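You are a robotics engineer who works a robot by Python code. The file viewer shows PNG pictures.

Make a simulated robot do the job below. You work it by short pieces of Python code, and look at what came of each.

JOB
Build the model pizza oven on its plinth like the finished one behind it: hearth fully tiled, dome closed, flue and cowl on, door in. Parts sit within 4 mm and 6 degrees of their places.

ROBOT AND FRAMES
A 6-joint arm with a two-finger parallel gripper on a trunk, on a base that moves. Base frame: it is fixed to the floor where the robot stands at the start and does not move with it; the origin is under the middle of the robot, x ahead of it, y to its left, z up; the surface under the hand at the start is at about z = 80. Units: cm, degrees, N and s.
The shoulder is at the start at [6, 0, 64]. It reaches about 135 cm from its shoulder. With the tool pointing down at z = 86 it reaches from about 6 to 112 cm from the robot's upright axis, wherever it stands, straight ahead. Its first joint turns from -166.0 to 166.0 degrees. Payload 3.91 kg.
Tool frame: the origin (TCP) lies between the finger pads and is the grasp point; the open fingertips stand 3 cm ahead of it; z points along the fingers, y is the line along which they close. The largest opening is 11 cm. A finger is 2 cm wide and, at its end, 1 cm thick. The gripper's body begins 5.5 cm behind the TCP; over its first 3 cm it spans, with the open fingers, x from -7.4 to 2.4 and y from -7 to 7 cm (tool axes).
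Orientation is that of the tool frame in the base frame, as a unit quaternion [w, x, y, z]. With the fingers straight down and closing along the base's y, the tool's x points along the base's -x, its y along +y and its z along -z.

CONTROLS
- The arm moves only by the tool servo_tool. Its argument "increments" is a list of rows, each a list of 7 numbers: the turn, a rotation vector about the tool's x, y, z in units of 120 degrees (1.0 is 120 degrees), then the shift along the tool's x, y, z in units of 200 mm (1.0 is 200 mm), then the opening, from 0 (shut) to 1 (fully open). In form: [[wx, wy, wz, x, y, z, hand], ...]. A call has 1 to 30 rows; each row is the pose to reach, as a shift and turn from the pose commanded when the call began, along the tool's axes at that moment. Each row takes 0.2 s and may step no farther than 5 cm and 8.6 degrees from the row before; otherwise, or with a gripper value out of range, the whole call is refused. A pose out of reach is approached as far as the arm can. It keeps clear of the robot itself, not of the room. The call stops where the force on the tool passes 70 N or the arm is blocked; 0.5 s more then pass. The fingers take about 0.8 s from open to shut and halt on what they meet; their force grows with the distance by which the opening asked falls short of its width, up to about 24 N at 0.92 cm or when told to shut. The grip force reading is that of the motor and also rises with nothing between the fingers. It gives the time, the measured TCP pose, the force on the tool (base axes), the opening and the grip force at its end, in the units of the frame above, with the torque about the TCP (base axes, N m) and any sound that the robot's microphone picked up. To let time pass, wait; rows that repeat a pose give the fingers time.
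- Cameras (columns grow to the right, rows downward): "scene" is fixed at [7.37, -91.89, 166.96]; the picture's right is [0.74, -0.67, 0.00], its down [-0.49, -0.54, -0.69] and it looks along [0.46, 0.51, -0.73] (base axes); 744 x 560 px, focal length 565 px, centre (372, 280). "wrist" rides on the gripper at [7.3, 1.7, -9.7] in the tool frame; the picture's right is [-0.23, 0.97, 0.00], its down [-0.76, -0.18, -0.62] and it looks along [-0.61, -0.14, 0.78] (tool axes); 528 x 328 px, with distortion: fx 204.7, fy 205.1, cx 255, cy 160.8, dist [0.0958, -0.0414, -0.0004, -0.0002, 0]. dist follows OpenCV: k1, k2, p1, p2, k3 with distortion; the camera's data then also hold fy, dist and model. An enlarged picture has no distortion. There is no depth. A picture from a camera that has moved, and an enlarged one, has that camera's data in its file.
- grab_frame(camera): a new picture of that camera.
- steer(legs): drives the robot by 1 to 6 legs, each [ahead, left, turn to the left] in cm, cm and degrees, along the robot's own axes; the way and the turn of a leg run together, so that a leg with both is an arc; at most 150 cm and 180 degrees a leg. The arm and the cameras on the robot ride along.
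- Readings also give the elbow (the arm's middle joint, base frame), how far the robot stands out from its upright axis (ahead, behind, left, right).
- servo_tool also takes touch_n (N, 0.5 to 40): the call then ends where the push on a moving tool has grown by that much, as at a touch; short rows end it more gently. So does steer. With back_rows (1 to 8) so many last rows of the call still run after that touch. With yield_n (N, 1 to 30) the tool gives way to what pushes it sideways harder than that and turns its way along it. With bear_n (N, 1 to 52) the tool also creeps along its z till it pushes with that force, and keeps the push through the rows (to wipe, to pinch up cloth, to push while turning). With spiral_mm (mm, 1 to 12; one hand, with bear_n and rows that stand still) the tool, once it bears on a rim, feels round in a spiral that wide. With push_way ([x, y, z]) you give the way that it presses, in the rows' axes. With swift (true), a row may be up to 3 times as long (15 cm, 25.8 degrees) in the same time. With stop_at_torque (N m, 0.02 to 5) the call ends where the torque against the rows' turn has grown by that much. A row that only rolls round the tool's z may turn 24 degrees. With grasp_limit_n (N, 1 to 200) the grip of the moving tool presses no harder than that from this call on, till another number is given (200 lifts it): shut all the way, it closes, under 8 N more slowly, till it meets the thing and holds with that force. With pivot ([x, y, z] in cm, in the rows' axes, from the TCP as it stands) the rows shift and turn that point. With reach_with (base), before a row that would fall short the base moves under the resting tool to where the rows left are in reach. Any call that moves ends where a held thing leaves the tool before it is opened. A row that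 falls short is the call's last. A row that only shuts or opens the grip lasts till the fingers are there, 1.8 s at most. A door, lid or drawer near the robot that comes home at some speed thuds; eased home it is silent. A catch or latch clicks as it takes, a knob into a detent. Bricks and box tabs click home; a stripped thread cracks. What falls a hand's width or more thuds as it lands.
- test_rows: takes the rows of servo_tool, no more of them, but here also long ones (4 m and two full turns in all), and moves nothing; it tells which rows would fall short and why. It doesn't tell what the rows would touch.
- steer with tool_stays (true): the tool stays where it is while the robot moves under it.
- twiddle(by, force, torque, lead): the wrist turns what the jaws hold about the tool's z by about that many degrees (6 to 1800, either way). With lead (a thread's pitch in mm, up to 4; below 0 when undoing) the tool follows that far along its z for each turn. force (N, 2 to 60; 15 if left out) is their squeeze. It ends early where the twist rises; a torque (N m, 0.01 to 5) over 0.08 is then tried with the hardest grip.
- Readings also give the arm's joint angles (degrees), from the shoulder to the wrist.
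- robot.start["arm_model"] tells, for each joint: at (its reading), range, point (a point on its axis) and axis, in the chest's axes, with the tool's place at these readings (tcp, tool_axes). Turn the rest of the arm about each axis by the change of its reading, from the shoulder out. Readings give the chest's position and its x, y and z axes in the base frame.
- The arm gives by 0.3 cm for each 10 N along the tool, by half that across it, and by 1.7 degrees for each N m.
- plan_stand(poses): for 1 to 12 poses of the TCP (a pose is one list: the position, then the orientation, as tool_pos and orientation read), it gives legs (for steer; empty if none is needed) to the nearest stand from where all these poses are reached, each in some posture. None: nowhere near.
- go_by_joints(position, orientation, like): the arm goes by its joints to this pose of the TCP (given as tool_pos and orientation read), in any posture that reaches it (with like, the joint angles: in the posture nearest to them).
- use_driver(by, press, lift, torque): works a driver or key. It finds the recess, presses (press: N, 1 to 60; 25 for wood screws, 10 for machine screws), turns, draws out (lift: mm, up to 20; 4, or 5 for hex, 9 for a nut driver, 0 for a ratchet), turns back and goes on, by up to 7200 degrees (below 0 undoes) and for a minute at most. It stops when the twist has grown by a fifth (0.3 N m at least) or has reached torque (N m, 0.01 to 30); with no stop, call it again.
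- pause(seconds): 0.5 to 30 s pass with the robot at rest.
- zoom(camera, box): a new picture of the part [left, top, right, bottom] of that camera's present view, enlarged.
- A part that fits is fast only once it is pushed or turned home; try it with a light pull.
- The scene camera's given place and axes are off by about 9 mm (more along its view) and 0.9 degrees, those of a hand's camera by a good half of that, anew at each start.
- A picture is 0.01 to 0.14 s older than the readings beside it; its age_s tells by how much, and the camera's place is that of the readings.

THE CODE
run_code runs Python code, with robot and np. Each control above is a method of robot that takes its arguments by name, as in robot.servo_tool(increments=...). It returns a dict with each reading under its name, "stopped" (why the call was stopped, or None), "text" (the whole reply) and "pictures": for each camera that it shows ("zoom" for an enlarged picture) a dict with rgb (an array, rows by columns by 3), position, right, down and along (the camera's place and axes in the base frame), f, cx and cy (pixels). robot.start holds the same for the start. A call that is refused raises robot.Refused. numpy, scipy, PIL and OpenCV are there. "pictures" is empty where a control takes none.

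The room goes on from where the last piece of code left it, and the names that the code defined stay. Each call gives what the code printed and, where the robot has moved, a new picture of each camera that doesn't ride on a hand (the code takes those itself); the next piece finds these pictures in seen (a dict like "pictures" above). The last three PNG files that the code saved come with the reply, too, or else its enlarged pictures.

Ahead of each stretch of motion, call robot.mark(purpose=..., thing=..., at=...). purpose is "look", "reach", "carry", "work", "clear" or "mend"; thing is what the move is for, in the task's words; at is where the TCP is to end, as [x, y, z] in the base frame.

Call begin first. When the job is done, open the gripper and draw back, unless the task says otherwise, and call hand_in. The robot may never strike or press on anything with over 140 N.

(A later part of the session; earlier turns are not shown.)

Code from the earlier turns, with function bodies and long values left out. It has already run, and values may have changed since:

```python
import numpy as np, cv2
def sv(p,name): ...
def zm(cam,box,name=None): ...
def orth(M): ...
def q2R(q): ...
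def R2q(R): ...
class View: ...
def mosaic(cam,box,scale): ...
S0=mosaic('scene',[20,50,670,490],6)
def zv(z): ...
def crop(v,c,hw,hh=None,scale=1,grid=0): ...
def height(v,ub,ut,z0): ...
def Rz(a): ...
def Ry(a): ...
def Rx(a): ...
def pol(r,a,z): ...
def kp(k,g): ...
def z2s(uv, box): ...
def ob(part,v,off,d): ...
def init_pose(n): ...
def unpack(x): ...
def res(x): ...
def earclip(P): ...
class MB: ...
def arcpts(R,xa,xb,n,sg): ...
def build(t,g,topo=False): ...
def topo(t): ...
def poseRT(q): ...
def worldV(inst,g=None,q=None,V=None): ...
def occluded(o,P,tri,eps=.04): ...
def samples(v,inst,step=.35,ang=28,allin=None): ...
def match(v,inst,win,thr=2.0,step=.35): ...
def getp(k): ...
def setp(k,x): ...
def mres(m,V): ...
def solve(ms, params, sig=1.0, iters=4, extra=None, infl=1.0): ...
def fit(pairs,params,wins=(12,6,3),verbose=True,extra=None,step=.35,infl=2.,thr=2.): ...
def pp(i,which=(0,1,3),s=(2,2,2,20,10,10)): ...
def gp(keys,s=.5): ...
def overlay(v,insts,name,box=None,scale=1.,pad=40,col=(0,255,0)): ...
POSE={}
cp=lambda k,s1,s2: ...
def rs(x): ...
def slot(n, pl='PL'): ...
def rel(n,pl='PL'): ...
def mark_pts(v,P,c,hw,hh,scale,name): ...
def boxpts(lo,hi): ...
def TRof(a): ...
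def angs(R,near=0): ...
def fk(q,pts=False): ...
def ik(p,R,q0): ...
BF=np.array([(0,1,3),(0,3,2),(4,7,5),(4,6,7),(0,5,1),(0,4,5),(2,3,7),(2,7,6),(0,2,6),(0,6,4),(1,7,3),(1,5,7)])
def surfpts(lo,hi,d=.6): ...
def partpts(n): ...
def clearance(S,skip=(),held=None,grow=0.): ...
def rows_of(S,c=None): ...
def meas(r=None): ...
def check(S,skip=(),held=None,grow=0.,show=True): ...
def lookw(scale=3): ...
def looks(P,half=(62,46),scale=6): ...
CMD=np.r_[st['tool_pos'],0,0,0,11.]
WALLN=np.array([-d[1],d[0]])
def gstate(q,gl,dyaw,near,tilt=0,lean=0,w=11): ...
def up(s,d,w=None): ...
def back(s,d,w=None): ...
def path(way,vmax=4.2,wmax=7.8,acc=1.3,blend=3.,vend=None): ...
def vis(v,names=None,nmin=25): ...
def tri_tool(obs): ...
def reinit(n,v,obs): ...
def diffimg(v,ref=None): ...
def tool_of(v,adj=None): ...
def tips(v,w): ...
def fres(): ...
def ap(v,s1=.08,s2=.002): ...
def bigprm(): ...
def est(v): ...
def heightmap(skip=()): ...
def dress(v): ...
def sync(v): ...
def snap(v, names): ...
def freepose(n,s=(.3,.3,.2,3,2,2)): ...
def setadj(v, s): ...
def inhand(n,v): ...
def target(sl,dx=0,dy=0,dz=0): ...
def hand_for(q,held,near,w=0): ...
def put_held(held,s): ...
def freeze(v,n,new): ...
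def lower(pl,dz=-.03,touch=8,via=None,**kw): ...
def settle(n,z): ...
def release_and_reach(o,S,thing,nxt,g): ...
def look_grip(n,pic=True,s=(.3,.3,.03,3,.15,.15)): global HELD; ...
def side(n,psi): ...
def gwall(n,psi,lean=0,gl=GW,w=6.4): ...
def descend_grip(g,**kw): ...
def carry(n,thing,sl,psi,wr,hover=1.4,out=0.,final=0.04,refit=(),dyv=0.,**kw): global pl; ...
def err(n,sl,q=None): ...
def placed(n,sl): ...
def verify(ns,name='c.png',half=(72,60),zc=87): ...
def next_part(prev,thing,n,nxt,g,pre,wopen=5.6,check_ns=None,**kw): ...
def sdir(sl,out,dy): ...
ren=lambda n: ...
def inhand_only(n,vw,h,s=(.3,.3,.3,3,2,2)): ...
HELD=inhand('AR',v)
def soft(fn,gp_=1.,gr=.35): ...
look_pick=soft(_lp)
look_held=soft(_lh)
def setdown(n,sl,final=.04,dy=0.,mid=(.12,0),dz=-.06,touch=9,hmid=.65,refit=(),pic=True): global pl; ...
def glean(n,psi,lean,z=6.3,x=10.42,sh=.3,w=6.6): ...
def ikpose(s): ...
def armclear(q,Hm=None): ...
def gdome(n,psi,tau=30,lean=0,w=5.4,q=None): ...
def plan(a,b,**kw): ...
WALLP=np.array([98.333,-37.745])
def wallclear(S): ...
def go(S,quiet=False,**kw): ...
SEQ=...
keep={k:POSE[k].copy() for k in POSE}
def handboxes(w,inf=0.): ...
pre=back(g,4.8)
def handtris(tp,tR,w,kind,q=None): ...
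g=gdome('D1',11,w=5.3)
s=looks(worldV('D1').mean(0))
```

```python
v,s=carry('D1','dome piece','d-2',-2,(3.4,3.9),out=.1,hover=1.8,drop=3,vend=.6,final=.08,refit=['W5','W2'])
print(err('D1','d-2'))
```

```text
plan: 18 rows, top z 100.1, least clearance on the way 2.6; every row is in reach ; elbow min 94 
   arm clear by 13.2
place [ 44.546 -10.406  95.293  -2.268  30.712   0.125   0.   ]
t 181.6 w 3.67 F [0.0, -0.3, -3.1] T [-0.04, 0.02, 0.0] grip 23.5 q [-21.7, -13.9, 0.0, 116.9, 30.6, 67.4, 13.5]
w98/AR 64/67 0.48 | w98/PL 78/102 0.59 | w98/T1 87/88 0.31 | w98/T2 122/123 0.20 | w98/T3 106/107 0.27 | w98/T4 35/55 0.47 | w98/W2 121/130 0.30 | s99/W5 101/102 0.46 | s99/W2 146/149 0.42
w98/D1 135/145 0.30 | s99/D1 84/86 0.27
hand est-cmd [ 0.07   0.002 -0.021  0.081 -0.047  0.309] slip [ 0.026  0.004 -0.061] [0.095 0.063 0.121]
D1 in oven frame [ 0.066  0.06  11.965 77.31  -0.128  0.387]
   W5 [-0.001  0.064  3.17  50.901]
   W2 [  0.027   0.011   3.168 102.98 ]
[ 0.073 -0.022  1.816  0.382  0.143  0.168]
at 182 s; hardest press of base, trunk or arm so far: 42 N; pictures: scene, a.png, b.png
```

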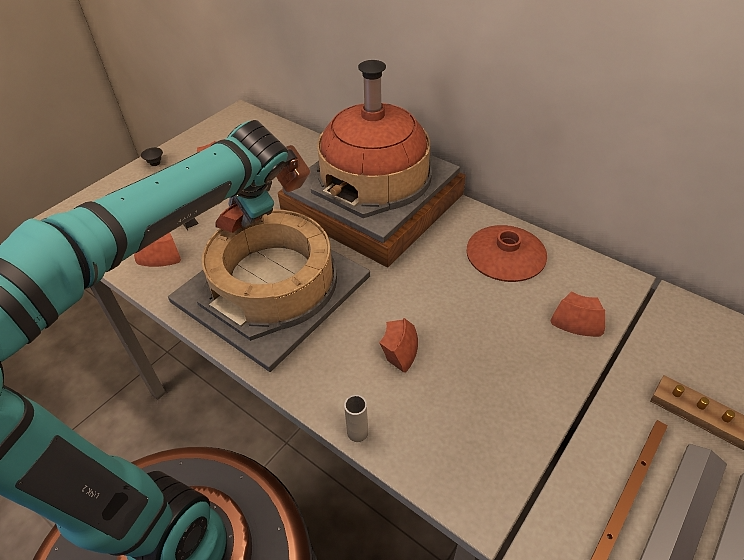

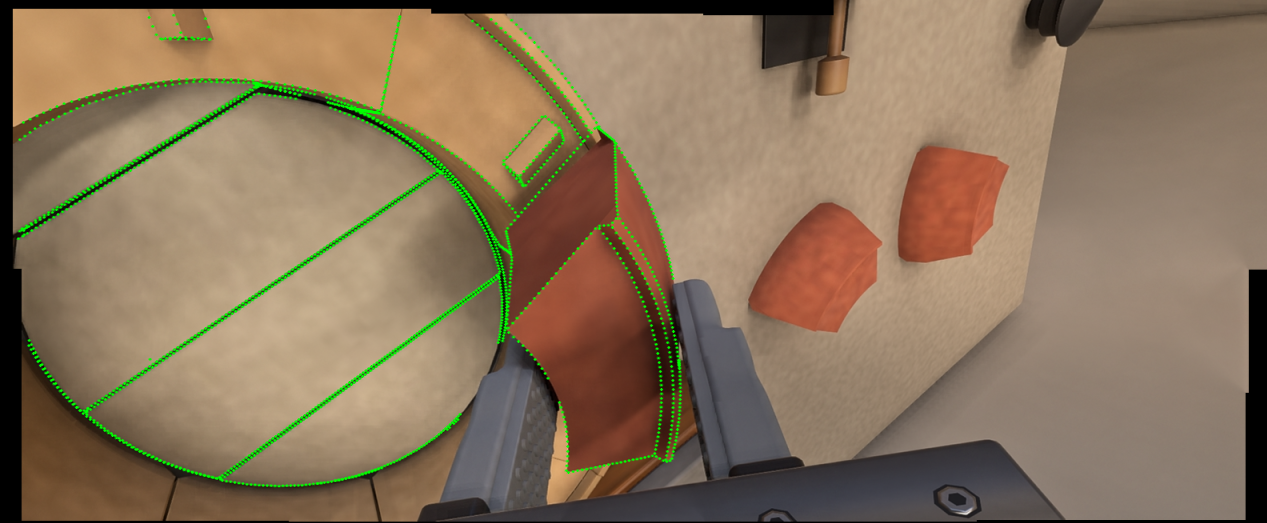

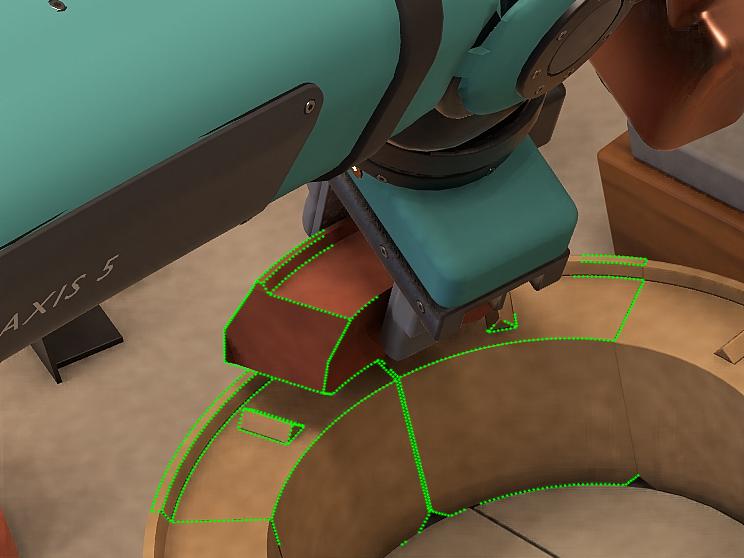

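```python
v,s=setdown('D1','d-2',final=.1,mid=(.11,0),touch=7)
```

```text
t 183.4 w 3.67 F [0.4, -0.4, -1.8] T [0.0, -0.04, 0.0] grip 23.6 q [-21.6, -13.8, 0.0, 118.8, 31.3, 65.5, 12.1]
w100/AR 62/64 0.44 | w100/PL 61/79 0.59 | w100/T1 71/73 0.28 | w100/T2 121/121 0.20 | w100/T3 94/96 0.25 | w100/T4 35/50 0.53 | w100/W2 123/130 0.22
w100/D1 139/144 0.29 | s101/D1 82/84 0.27
hand est-cmd [-0.004 -0.076  0.093  0.08   0.122  0.172] slip [-0.001  0.003 -0.01 ] [ 0.093  0.285 -0.053]
D1 in oven frame [ 0.014  0.029 10.154 77.503  0.041  0.364]
error in its place (out, sideways, up, rx, ry, yaw) [ 0.031  0.053  0.034  0.365 -0.027  0.36 ]
at 183 s; hardest press of base, trunk or arm so far: 42 N; pictures: scene, a.png, b.png
```

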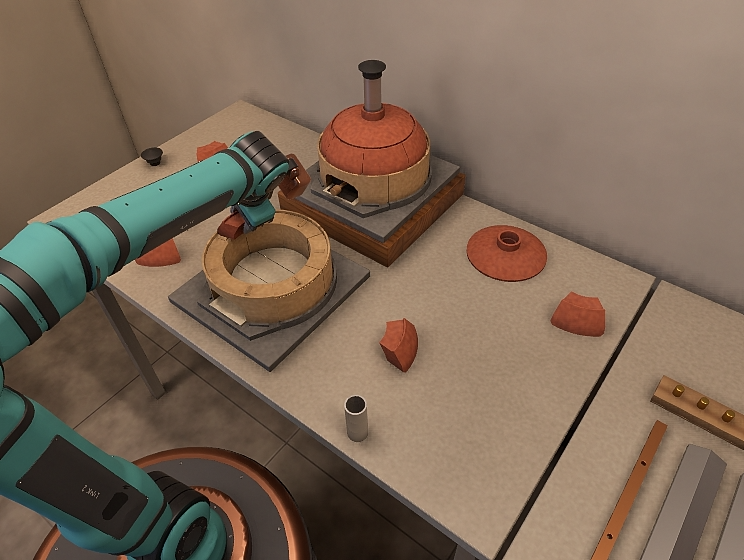

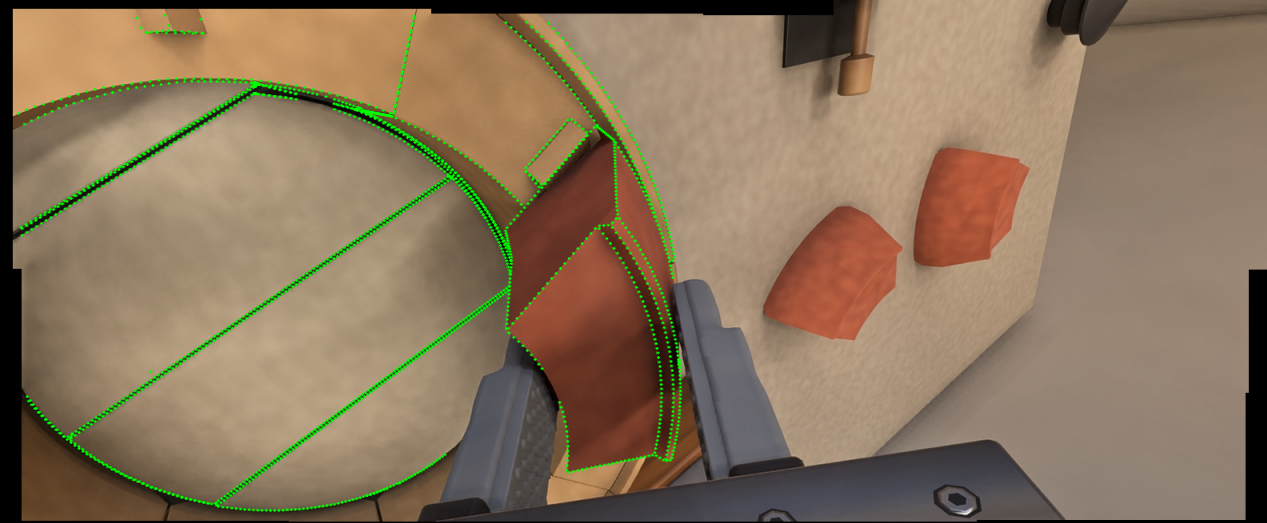

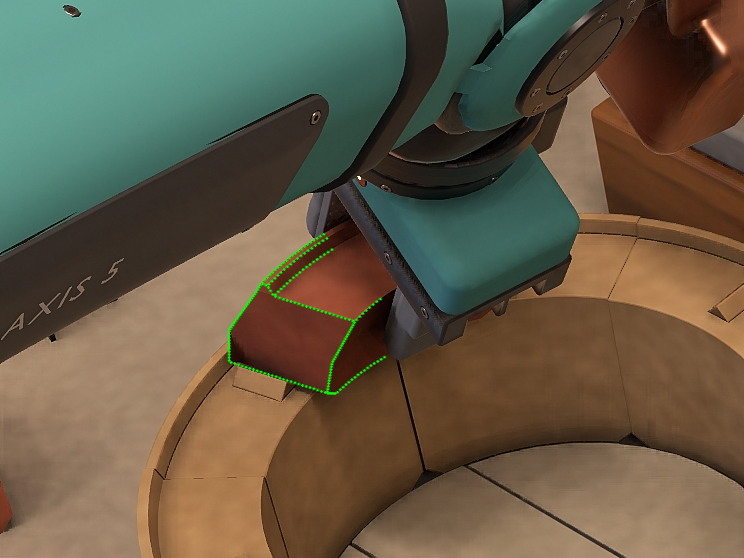

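```python
placed('D1','d-2')
g=gdome('D6',-65,w=5.3); pre=back(g,4.8)
v,s=next_part('D1','dome piece','D6','dome piece',g,pre,wopen=5.1,drop=3,lift=6,da='ax',db='ax',bl=(3,8,10,4),check_ns=['D1','W3','W4','W1','W5','AR','W2'])
```

```text
grasp [ 24.632  24.192  85.186 -64.907 -30.      0.      5.3  ] [[ 6.058  0.677 99.   ]]
plan: 20 rows, top z 102.2, least clearance on the way 2.2; every row is in reach ; elbow min 80 
   arm clear by 12.9
t 188.4 w 5.29 F [0.0, -0.3, 0.0] T [0.02, -0.01, 0.03] grip 0.0 q [-64.0, 15.9, 0.0, 92.0, 18.0, 96.0, 126.5]
w103/D6 165/173 0.15
hand est-cmd [-0.024  0.03   0.047 -0.166  0.107 -0.213] part moved [-0.004  0.004  0.     0.025  0.     0.   ]
   D1 d-2 [0.1   0.024 0.004 0.207]
   W3 w-1 [ 0.024 -0.056 -0.002  0.018]
   W4 w-2 [ 0.057 -0.086  0.006 -0.089]
   W1 w0 [-0.044  0.015  0.001 -0.276]
   W5 w1 [ 0.025 -0.043  0.006 -0.107]
   AR arch [-0.048 -0.084  0.001  0.175]
   W2 w2 [ 0.017 -0.014  0.001  0.25 ]
at 188 s; hardest press of base, trunk or arm so far: 42 N; pictures: scene, a.png, b.png
```

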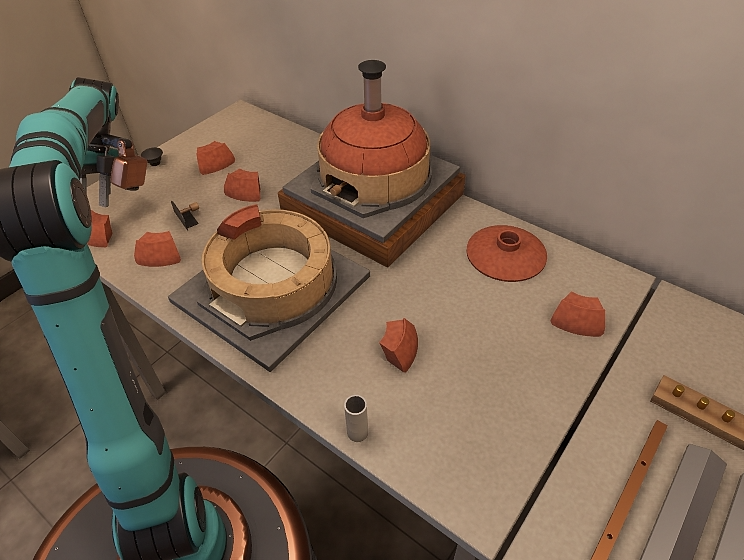

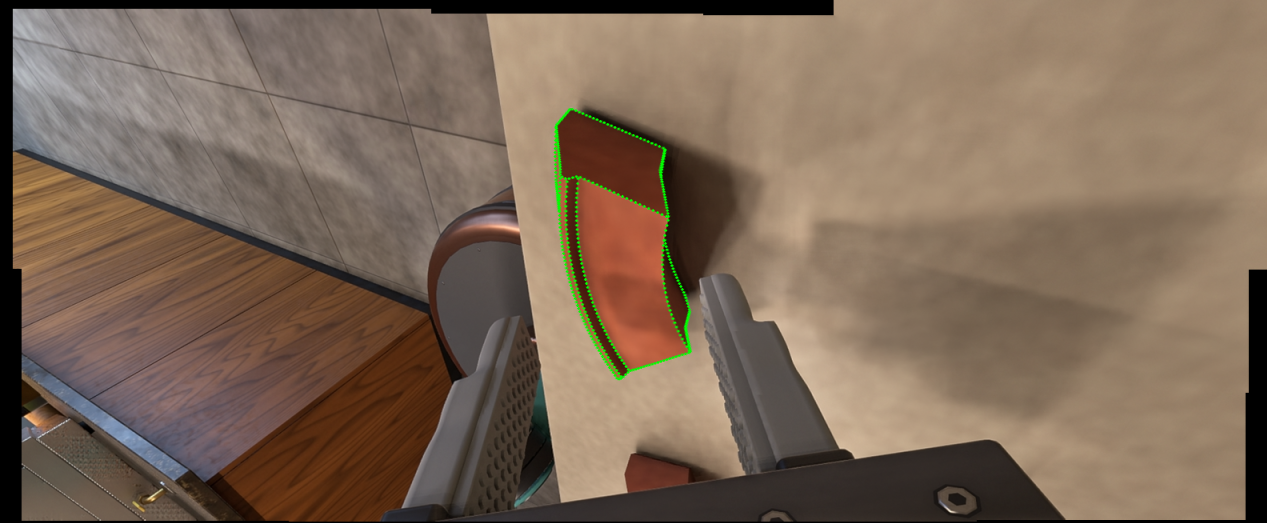

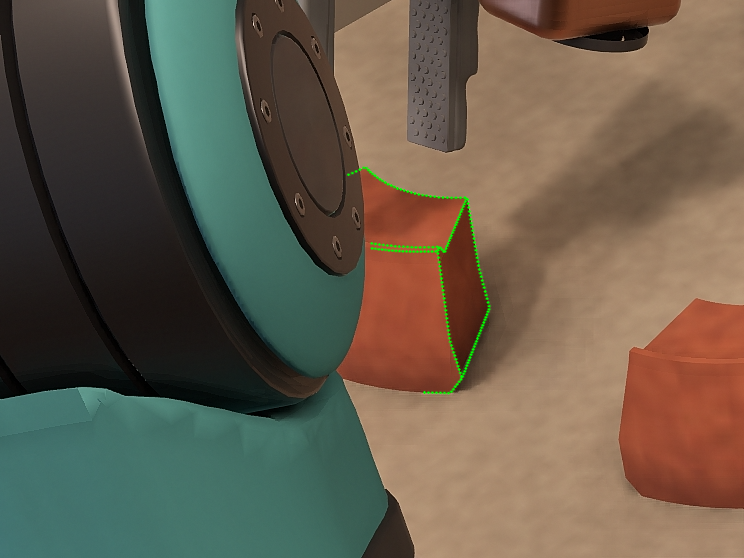

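```python
def dome_carry(n,sl,p0,p1,dyv,refit,out=.45,db=None,hover=1.7,**kw):
    g=gdome(n,p0,w=5.3)
    r=descend_grip(g); v=look_grip(n,s=(.3,.3,.15,3,2,2),pic=False)
    v,s=carry(n,'dome piece',sl,p1,(3.4,3.9),out=out,dyv=dyv,hover=hover,db=sdir(sl,.2,.5*dyv) if db is None else db,drop=3,vend=.6,final=.12,refit=refit,**kw)
    print(err(n,sl)); return v,s
v,s=dome_carry('D6','d-1',-65,-131,.45,['D1'])
```

```text
t 190.5 w 3.69 F [0.1, -0.1, 0.8] T [0.04, 0.09, -0.02] grip 24.1 q [-65.1, 15.3, 0.0, 97.5, 18.4, 91.1, 125.9]
w105/D6 135/136 0.14
hand est-cmd [ 0.    -0.    -0.023  0.01  -0.002  0.019] part moved [-0.041  0.053  0.132  0.082  0.276 -0.057] origin in hand [0.064 8.721 0.674]
plan: 20 rows, top z 103.9, least clearance on the way 1.0; every row is in reach ; elbow min 88 
   arm clear by 14.3
place [  38.665  -12.801   95.177 -131.073  -30.171   -0.241    0.   ]
t 195.0 w 3.69 F [0.3, 0.3, -2.6] T [-0.02, -0.07, 0.0] grip 23.9 q [-22.3, -12.1, 0.0, 115.6, 26.5, 91.3, 149.5]
w106/AR 62/68 0.42 | w106/D1 66/67 0.14 | w106/T2 95/98 0.33 | w106/T3 87/88 0.12 | w106/T4 49/52 0.34 | w106/W4 28/38 1.23
w106/D6 119/123 0.11 | s107/D6 14/14 0.32
hand est-cmd [-0.061  0.002 -0.086  0.272  0.148  0.219] slip [-0.002  0.     0.013] [ 0.043 -0.051 -0.036]
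D6 in oven frame [ -0.661   0.101  11.746 128.791   0.055  -0.186]
   D1 [ 0.008  0.077 10.13  77.446]
[ 0.491  0.491  1.603 -0.163  0.105  0.219]
at 195 s; hardest press of base, trunk or arm so far: 42 N; pictures: scene, a.png, b.png
```

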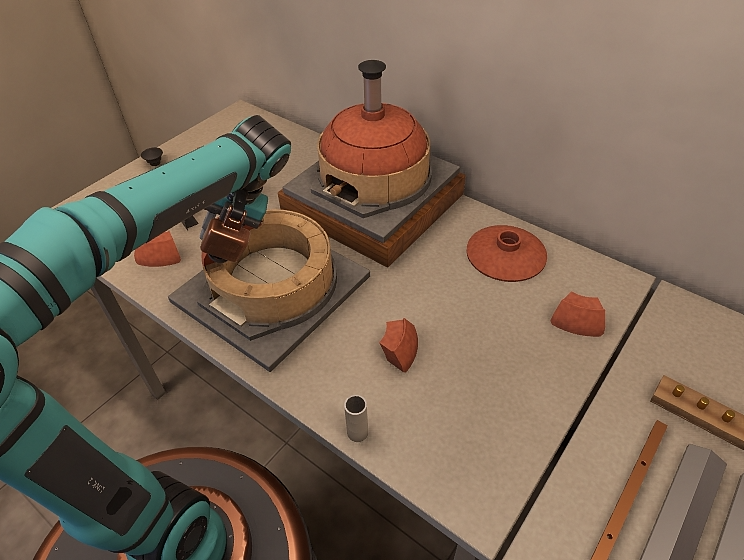

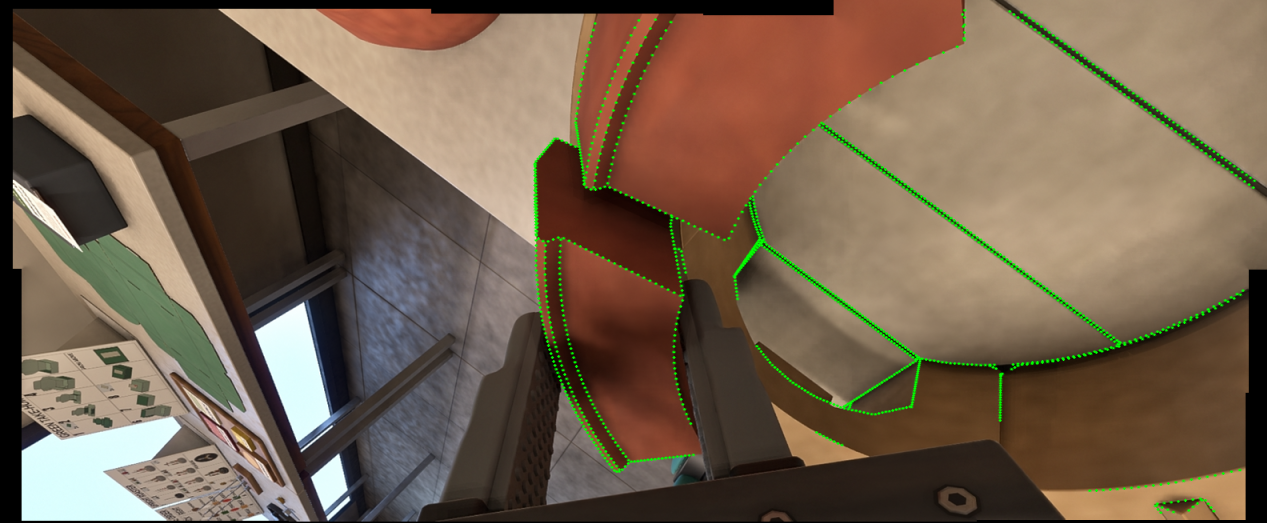

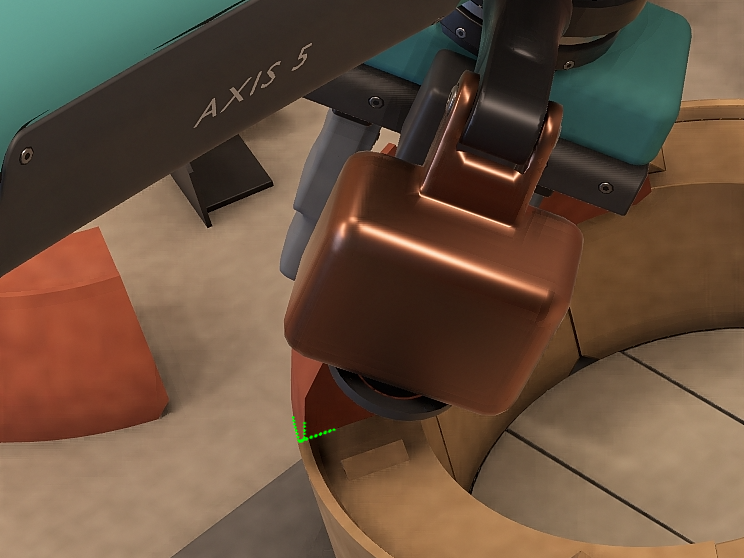

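```python
v,s=setdown('D6','d-1',final=.12,mid=(.16,.08),touch=7,refit=['D1'])
g=gdome('D3',-62,w=5.3); pre=back(g,4.0)
keepD=POSE['D6'].copy(); placed('D6','d-1')
o=CMD.copy(); o[6]=5.1
def wristwall(S): return min(-((s_[:3]-20.5*TRof(s_[3:6])[:,2])[:2]-WALLP)@WALLN-6.4 for s_ in S)
_W=WALLP.copy(); WALLP=_W+2*WALLN
S=plan(o,pre,drop=3,lift=6,da='ax',bl=(3,8,8,4)); WALLP=_W
print(wristwall(S),wallclear(S)); print(np.c_[S[:,:6],[ikpose(x)[0][5] for x in S]].round(1))
```

```text
t 196.8 w 3.69 F [-0.9, 0.5, 1.8] T [-0.01, 0.01, 0.03] grip 24.4 q [-22.1, -11.1, 0.0, 116.5, 26.6, 89.7, 148.9]
w108/AR 15/28 1.33 | w108/D1 64/76 0.37 | w108/T2 45/76 0.55 | w108/T3 86/87 0.51 | w108/T4 51/52 0.68
w108/D6 77/78 0.13 | s109/D6 7/8 0.65
hand est-cmd [-0.142 -0.19  -0.048  0.188  0.109  0.849] slip [ 0.02   0.008 -0.052] [-0.116 -0.056  0.16 ]
D6 in oven frame [ -0.181  -0.067  10.072 128.223   0.308  -0.567]
   D1 [-0.216 -0.072 10.13  77.412]
error in its place (out, sideways, up, rx, ry, yaw) [ 0.06   0.125 -0.09  -0.605  0.226 -0.348]
plan: 24 rows, top z 102.1, least clearance on the way 5.1; would fall short: row 15, 16, 17, 18, 19 (row 15: joint 5 at its end (1 is at the shoulder); short by 4.2 cm and 4.0 degrees; another posture of the arm reaches the last pose; with reach_with the robot looks for a place from which the rows are in reach) ; elbow min 47 JOINTS BAD
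   arm clear by 2.3
1.6071434104876197 0.4573496190941215
[[  38.9  -13.2   95.8 -131.1  -30.1   -0.2   90.6]
 [  39.7  -13.8   97.6 -131.1  -30.1   -0.2   92.7]
 [  41.1  -15.1  100.3 -130.8  -30.1   -0.2   96.2]
 [  43.7  -17.9  101.8 -127.6  -30.1   -0.2  100.1]
 [  46.5  -20.9  102.1 -123.5  -30.1   -0.2  103.1]
 [  49.2  -24.   102.1 -119.1  -30.1   -0.2  105.5]
 [  52.   -27.1  102.1 -114.7  -30.1   -0.2  107.7]
 [  54.8  -30.1  102.1 -110.3  -30.1   -0.1  109.5]
 [  57.5  -33.2  102.1 -105.9  -30.1   -0.1  111.1]
 [  60.3  -36.3  102.1 -101.5  -30.1   -0.1  112.4]
 [  63.   -39.4  102.1  -97.2  -30.1   -0.1  113.6]
 [  65.8  -42.5  102.1  -92.8  -30.1   -0.1  114.6]
 [  68.6  -45.6  102.1  -88.4  -30.    -0.1  115.4]
 [  71.3  -48.6  102.1  -84.   -30.    -0.1  116.1]
 [  74.1  -51.7  102.1  -79.6  -30.    -0.1  116.7]
 [  76.8  -54.8  102.1  -75.2  -30.    -0.   117.3]
 [  79.6  -57.9  102.1  -70.8  -30.    -0.   117.9]
 [  82.3  -61.   101.8  -66.5  -30.    -0.   118.3]
 [  84.8  -63.7  100.2  -62.5  -30.    -0.   117.2]
 [  85.3  -64.3   96.3  -61.7  -30.     0.   113.1]
 [  85.3  -64.3   93.1  -61.7  -30.     0.   109.7]
 [  85.3  -64.3   90.7  -61.7  -30.     0.   107.3]
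 [  85.3  -64.3   89.3  -61.7  -30.     0.   105.9]
 [  85.3  -64.3   88.7  -61.7  -30.     0.   105.3]]
at 197 s; hardest press of base, trunk or arm so far: 42 N; pictures: scene, a.png, b.png
```

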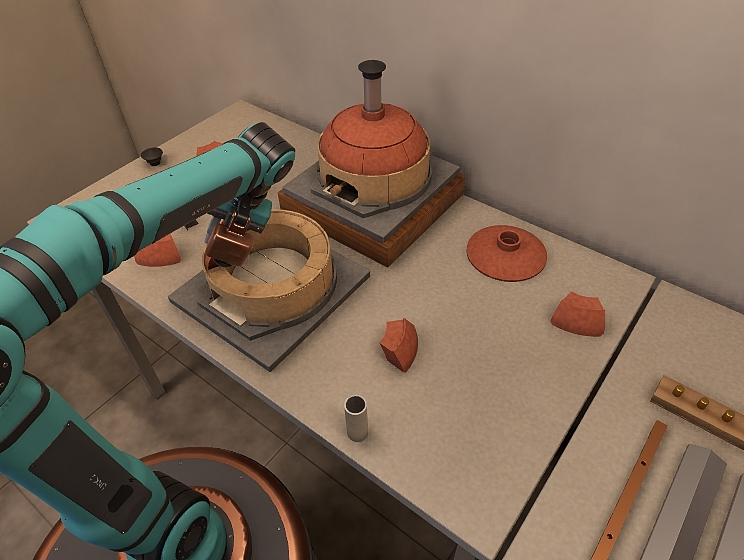

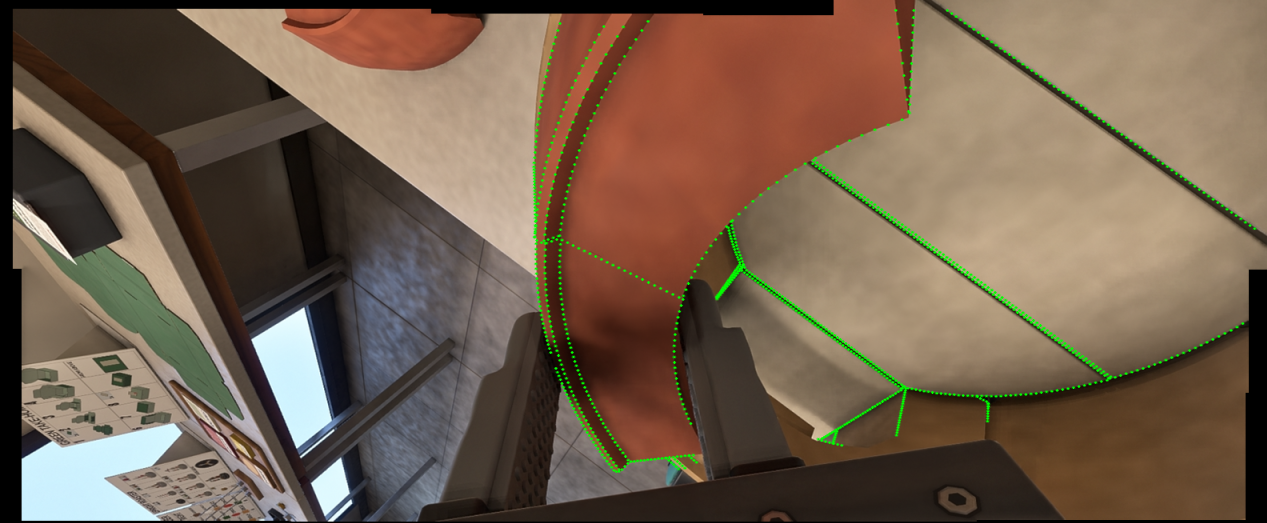

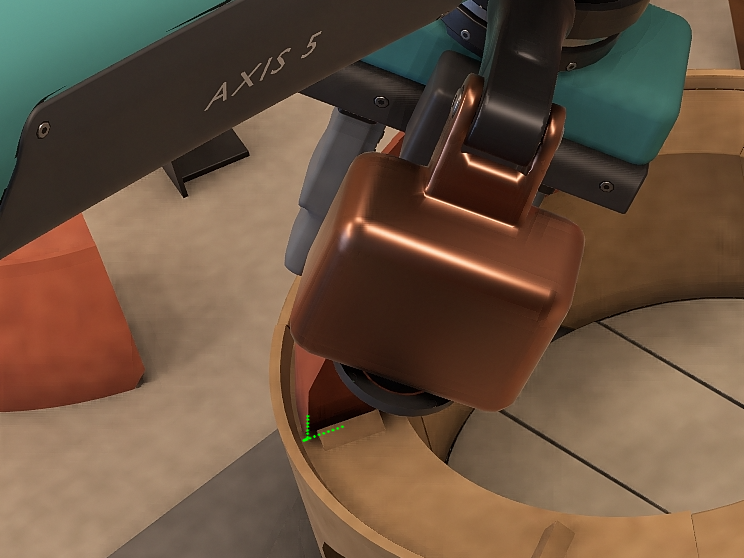

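```python
POSE['D1']=target('d-2',.1,.0); POSE['D1'][3]+=.2
def audit(S,skip=(),held=None,grow=1.,a=None):
    Hm=heightmap(skip); Q=np.array([ikpose(x)[0] for x in S]); c=clearance(S,skip,held,grow)
    t=robot.test_rows(increments=rows_of(S[:30],a))['text']; ac=min(armclear(q,Hm) for q in Q)
    print(len(S),'rows;',t,'; j5 max %.0f, j6 %.0f..%.0f, elbow min %.0f, arm clear %.1f, wrist-wall %.1f'%(Q[:,5].max(),Q[:,6].min(),Q[:,6].max(),Q[:,3].min(),ac,wristwall(S)))
    print('   clearance',c.min(1).round(1).tolist()); return t=='every row is in reach' and ac>1.5 and Q[:,5].max()<113.5,c.min(1)
WALLP=_W+2*WALLN
S=path([o,back(o,8),np.r_[59,-36,100,-104,-22,0,5.3],up(pre,4),pre],blend=[(3,8),(14,14),(8,2.5)])
ok,c=audit(S,a=o); WALLP=_W
```

```text
22 rows; every row is in reach ; j5 max 109, j6 46..148, elbow min 58, arm clear 2.5, wrist-wall 3.6
   clearance [-3.2, -1.2, 3.9, 5.9, 8.3, 6.1, 6.1, 8.1, 15.7, 15.1, 14.5, 13.8, 13.1, 12.3, 11.5, 10.7, 9.9, 4.5, 3.6, 2.2, 0.8, 0.2]
at 197 s; hardest press of base, trunk or arm so far: 42 N; pictures: scene
```

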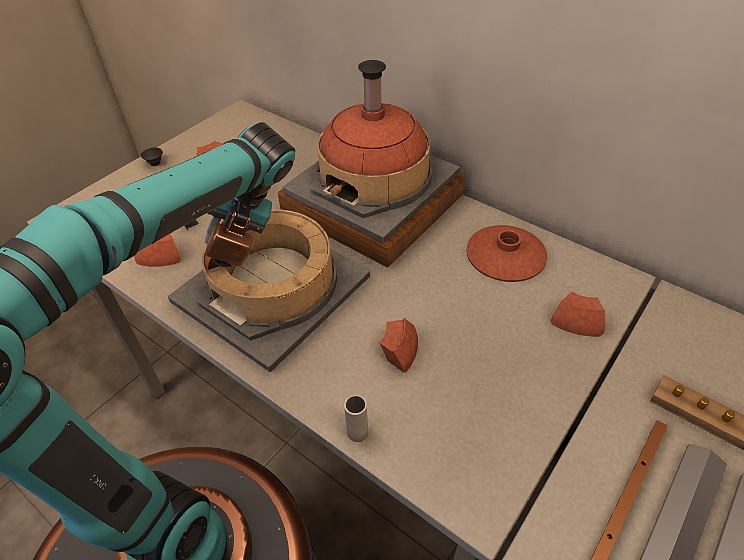

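```python
r=release_and_reach(o,S,'dome piece','dome piece',g)
v,s=look_pick('D3'); verify(['D1','D6'],name='c.png');
```

```text
t 203.5 w 5.31 F [-0.2, 0.8, 0.1] T [-0.03, 0.02, 0.0] grip 0.1 q [13.1, 36.7, 0.0, 60.0, -20.3, 105.5, 46.6]
w111/D3 164/172 0.14
hand est-cmd [ 0.068  0.333  0.069 -0.06  -0.079  0.023] part moved [-0.001 -0.     0.     0.002  0.     0.   ]
   D1 d-2 [ 0.113 -0.008  0.002 -0.127]
   D6 d-1 [ 0.05  -0.047  0.002 -0.013]
at 203 s; hardest press of base, trunk or arm so far: 42 N; pictures: scene, a.png, b.png, c.png
```

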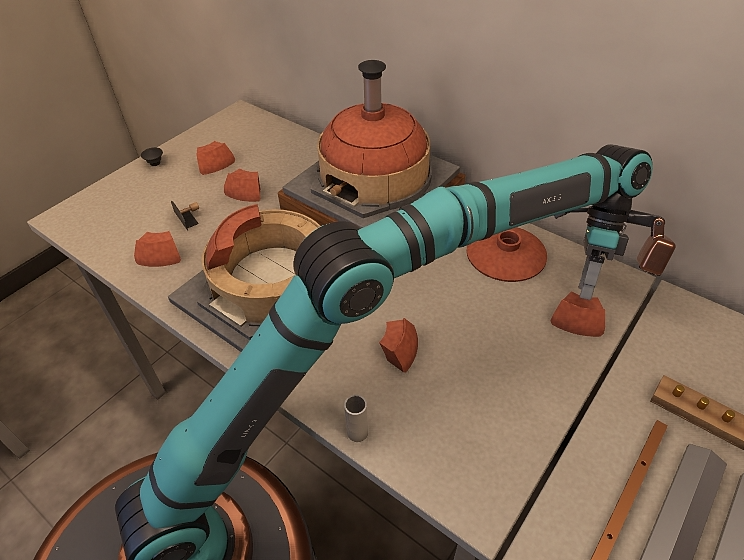

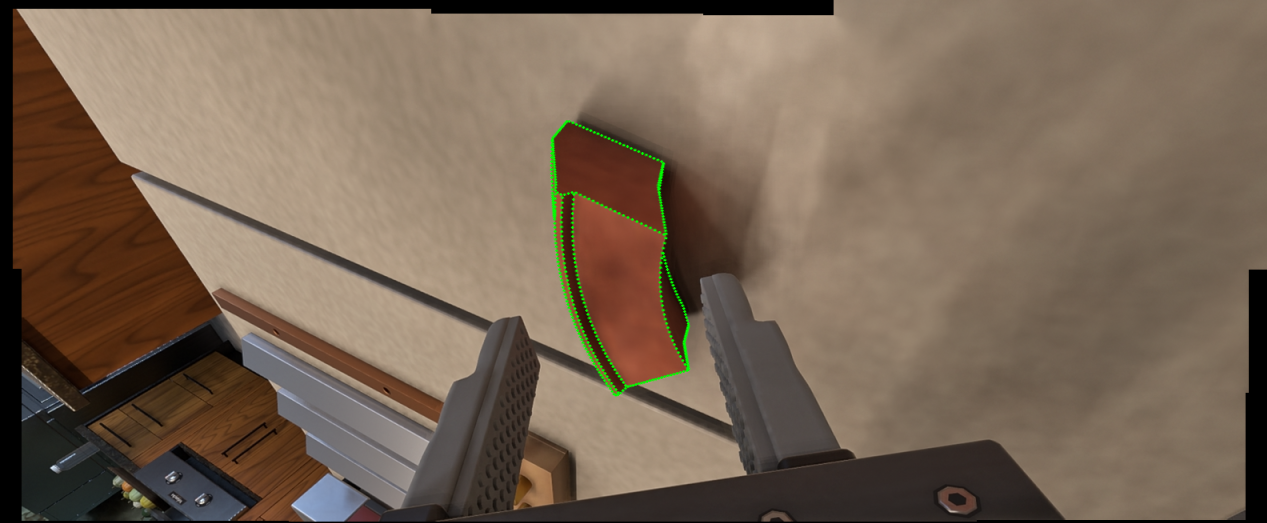

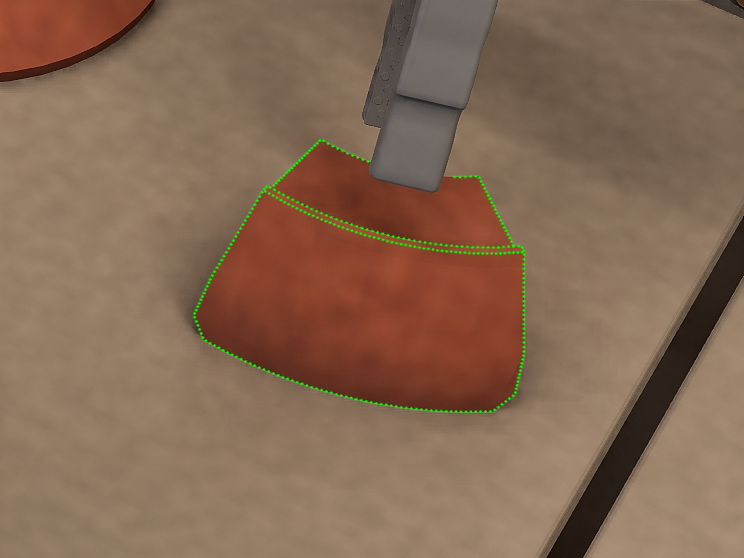

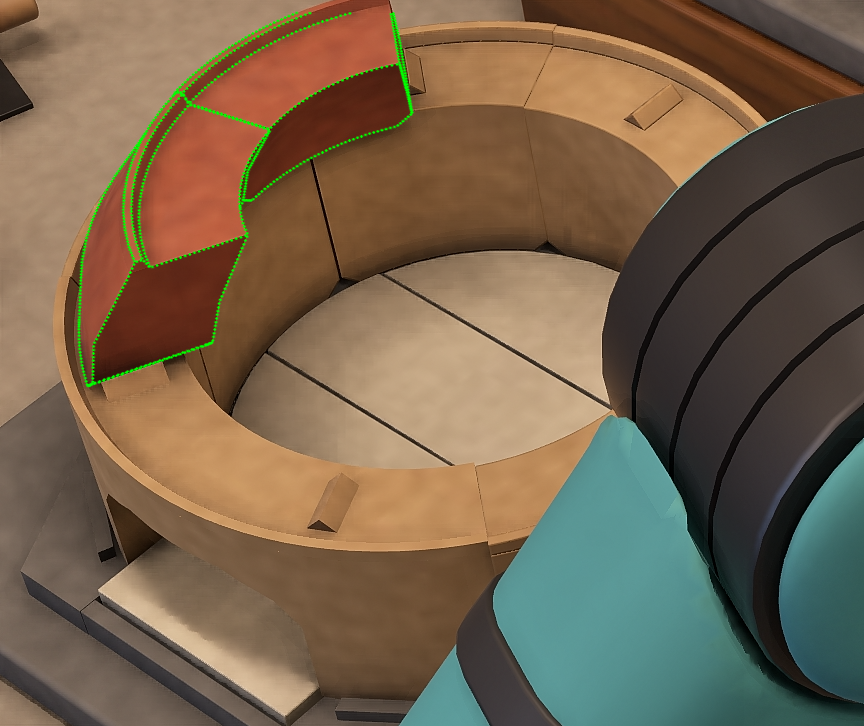

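```python
g=gdome('D3',-62,w=5.3)
r=descend_grip(g); v=look_grip('D3',s=(.3,.3,.15,3,2,2),pic=False)
pl=hand_for(target('d0',.12),HELD,-79); pre=hand_for(target('d0',.45,.45,1.7),HELD,-79)
B_=pre.copy(); B_[:3]+=sdir('d0',.2,.45)*3.6
A_=up(CMD,7); A_[:2]-=[1,0]
S=path([CMD,A_,np.r_[55,-40,100,-73,-25,0,0],B_,pre],blend=[(4,10),(14,14),(8,3)],vend=.6)
ok,c=audit(S,skip=['D3'],held=HELD)
```

```text
t 206.0 w 3.69 F [0.2, -0.9, -0.7] T [0.05, 0.04, 0.02] grip 24.2 q [14.1, 35.2, 0.0, 66.3, -20.4, 100.5, 47.4]
w113/D3 136/140 0.16
hand est-cmd [ 0.001  0.    -0.026  0.013 -0.005  0.024] part moved [-0.073  0.044  0.146  0.138  0.36  -0.767] origin in hand [0.072 8.687 0.675]
23 rows; every row is in reach ; j5 max 109, j6 46..103, elbow min 64, arm clear 3.4, wrist-wall 3.6
   clearance [0.8, 2.7, 5.5, 7.4, 8.6, 9.4, 10.2, 11.0, 11.8, 8.1, 8.3, 8.9, 9.8, 10.8, 4.2, 4.4, 4.5, 4.5, 4.1, 3.4, 2.3, -2.4, -2.9]
at 206 s; hardest press of base, trunk or arm so far: 42 N; pictures: scene, 1039_zoom.png, 1040_zoom.png, 1041_zoom.png
```

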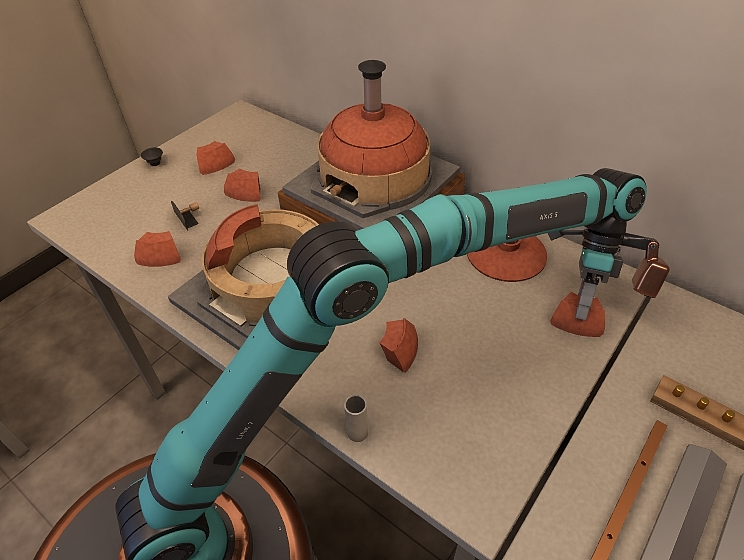

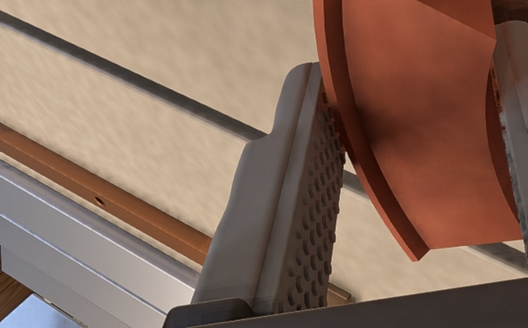

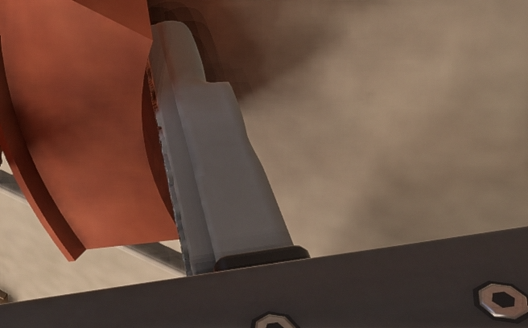

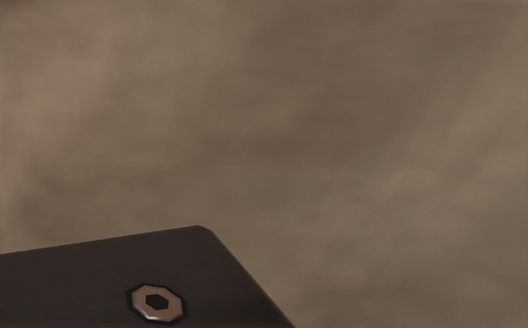

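```python
robot.mark(purpose='carry',thing='dome piece',at=pl[:3].round(1).tolist())
r=go(S); v,s=look_held('D3',half=(62,46)); print(err('D3','d0'))
```

```text
t 211.9 w 3.69 F [0.5, -0.2, -2.7] T [0.02, -0.02, 0.01] grip 23.7 q [-23.8, -10.2, 0.0, 114.1, 6.6, 106.3, 102.8]
w114/AR 55/60 0.38 | w114/D6 60/61 0.32 | w114/T1 41/48 0.72 | w114/T2 81/81 0.26 | w114/T3 99/106 0.48 | w114/W3 43/46 0.17 | w114/W4 38/44 0.68
w114/D3 122/122 0.19 | s115/D3 99/113 0.23
hand est-cmd [-0.007 -0.262 -0.128 -0.134 -0.182 -0.417] slip [-0.     0.     0.041] [ 0.209  0.01  -0.088]
D3 in oven frame [  -0.542   -0.728   11.639 -179.849   -0.37     0.329]
[ 0.542  0.753  1.58   0.303 -0.392  0.151]
at 212 s; hardest press of base, trunk or arm so far: 42 N; pictures: scene, a.png, b.png
```

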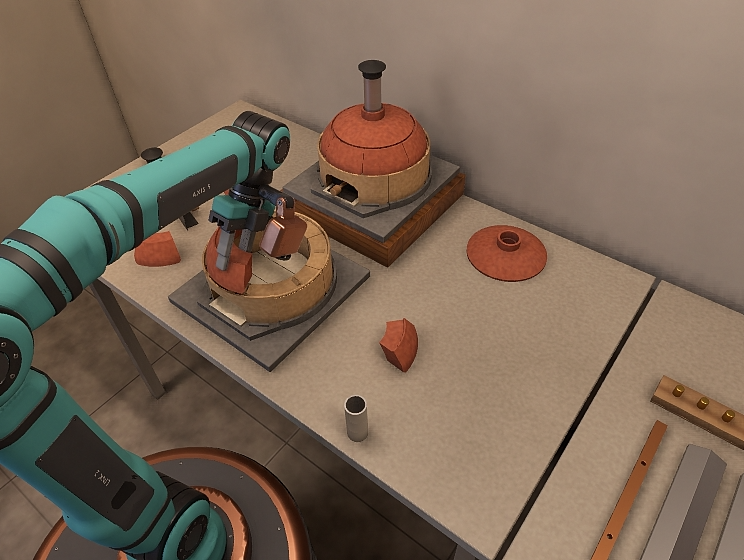

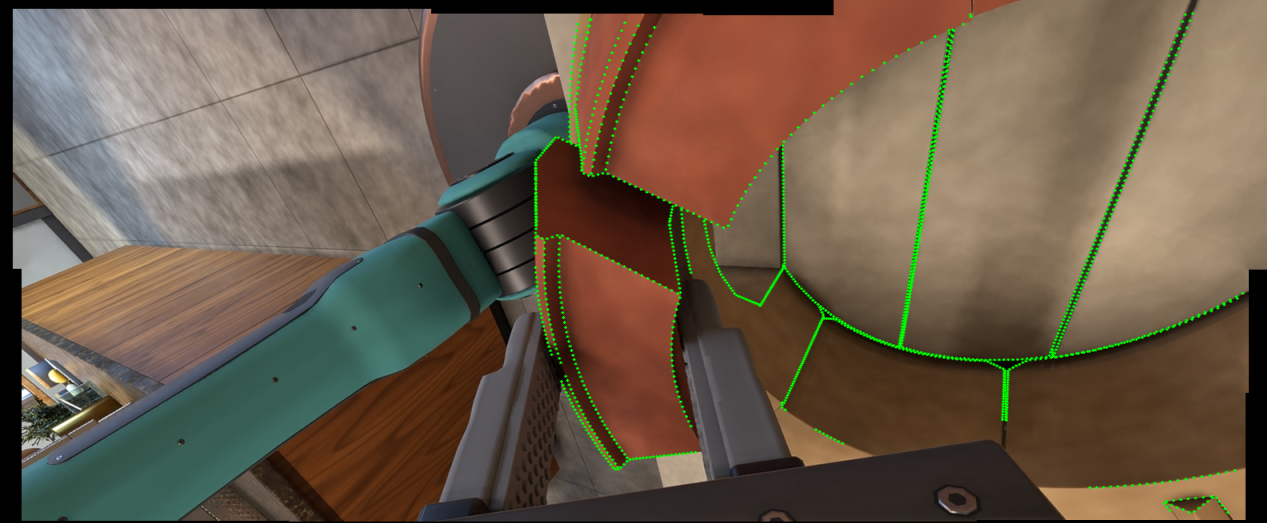

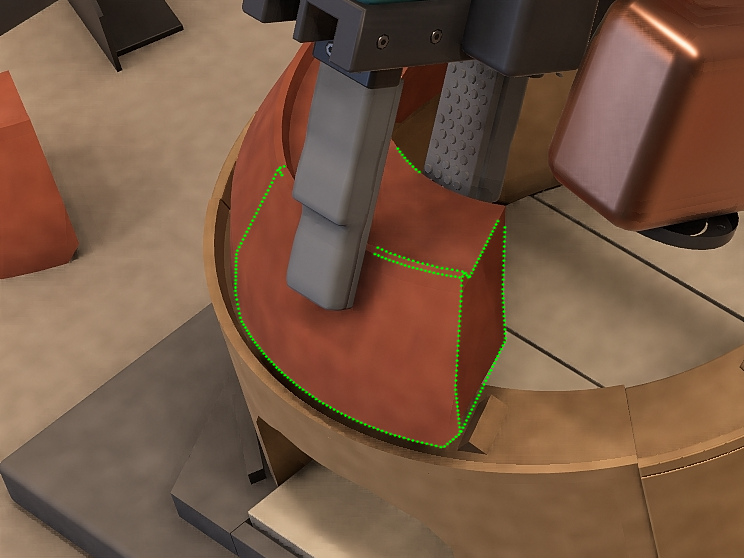

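```python
v,s=setdown('D3','d0',final=.08,dy=-.02,mid=(.14,.08),touch=7)
placed('D3','d0')
g=gdome('D5',-60,w=5.3); pre=back(g,4.8); o=CMD.copy(); o[6]=5.1
A_=back(o,7.5); A_[4]=-28
S=path([o,A_,np.r_[54,2,100,-68,-21,0,5.3],up(back(g,6.5),2),pre],blend=[(2.5,8),(12,12),(6,2.5)])
ok,c=audit(S,a=o)
```

```text
t 213.8 w 3.69 F [0.0, -1.2, -2.0] T [0.0, -0.07, 0.01] grip 24.0 q [-24.5, -9.4, 0.0, 114.9, 7.1, 104.2, 103.2]
w116/AR 37/38 0.21 | w116/D6 70/78 0.32 | w116/T1 38/49 0.68 | w116/T2 76/76 0.23 | w116/T3 66/66 0.26
w116/D3 98/98 0.18 | s117/D3 92/109 0.13
hand est-cmd [0.07  0.063 0.084 0.265 0.111 0.067] slip [ 0.005  0.002 -0.046] [-0.153  0.093  0.038]
D3 in oven frame [   0.034    0.109   10.202 -179.849    0.165   -0.237]
error in its place (out, sideways, up, rx, ry, yaw) [-0.035 -0.083  0.033 -0.118  0.263  0.151]
16 rows; every row is in reach ; j5 max 111, j6 100..104, elbow min 69, arm clear 5.9, wrist-wall 10.6
   clearance [-3.2, -1.2, 3.8, 4.7, 2.2, 1.8, 3.9, 12.6, 11.4, 10.7, 7.3, 5.9, 4.4, 5.0, 3.7, 3.1]
at 214 s; hardest press of base, trunk or arm so far: 42 N; pictures: scene, a.png, b.png
```

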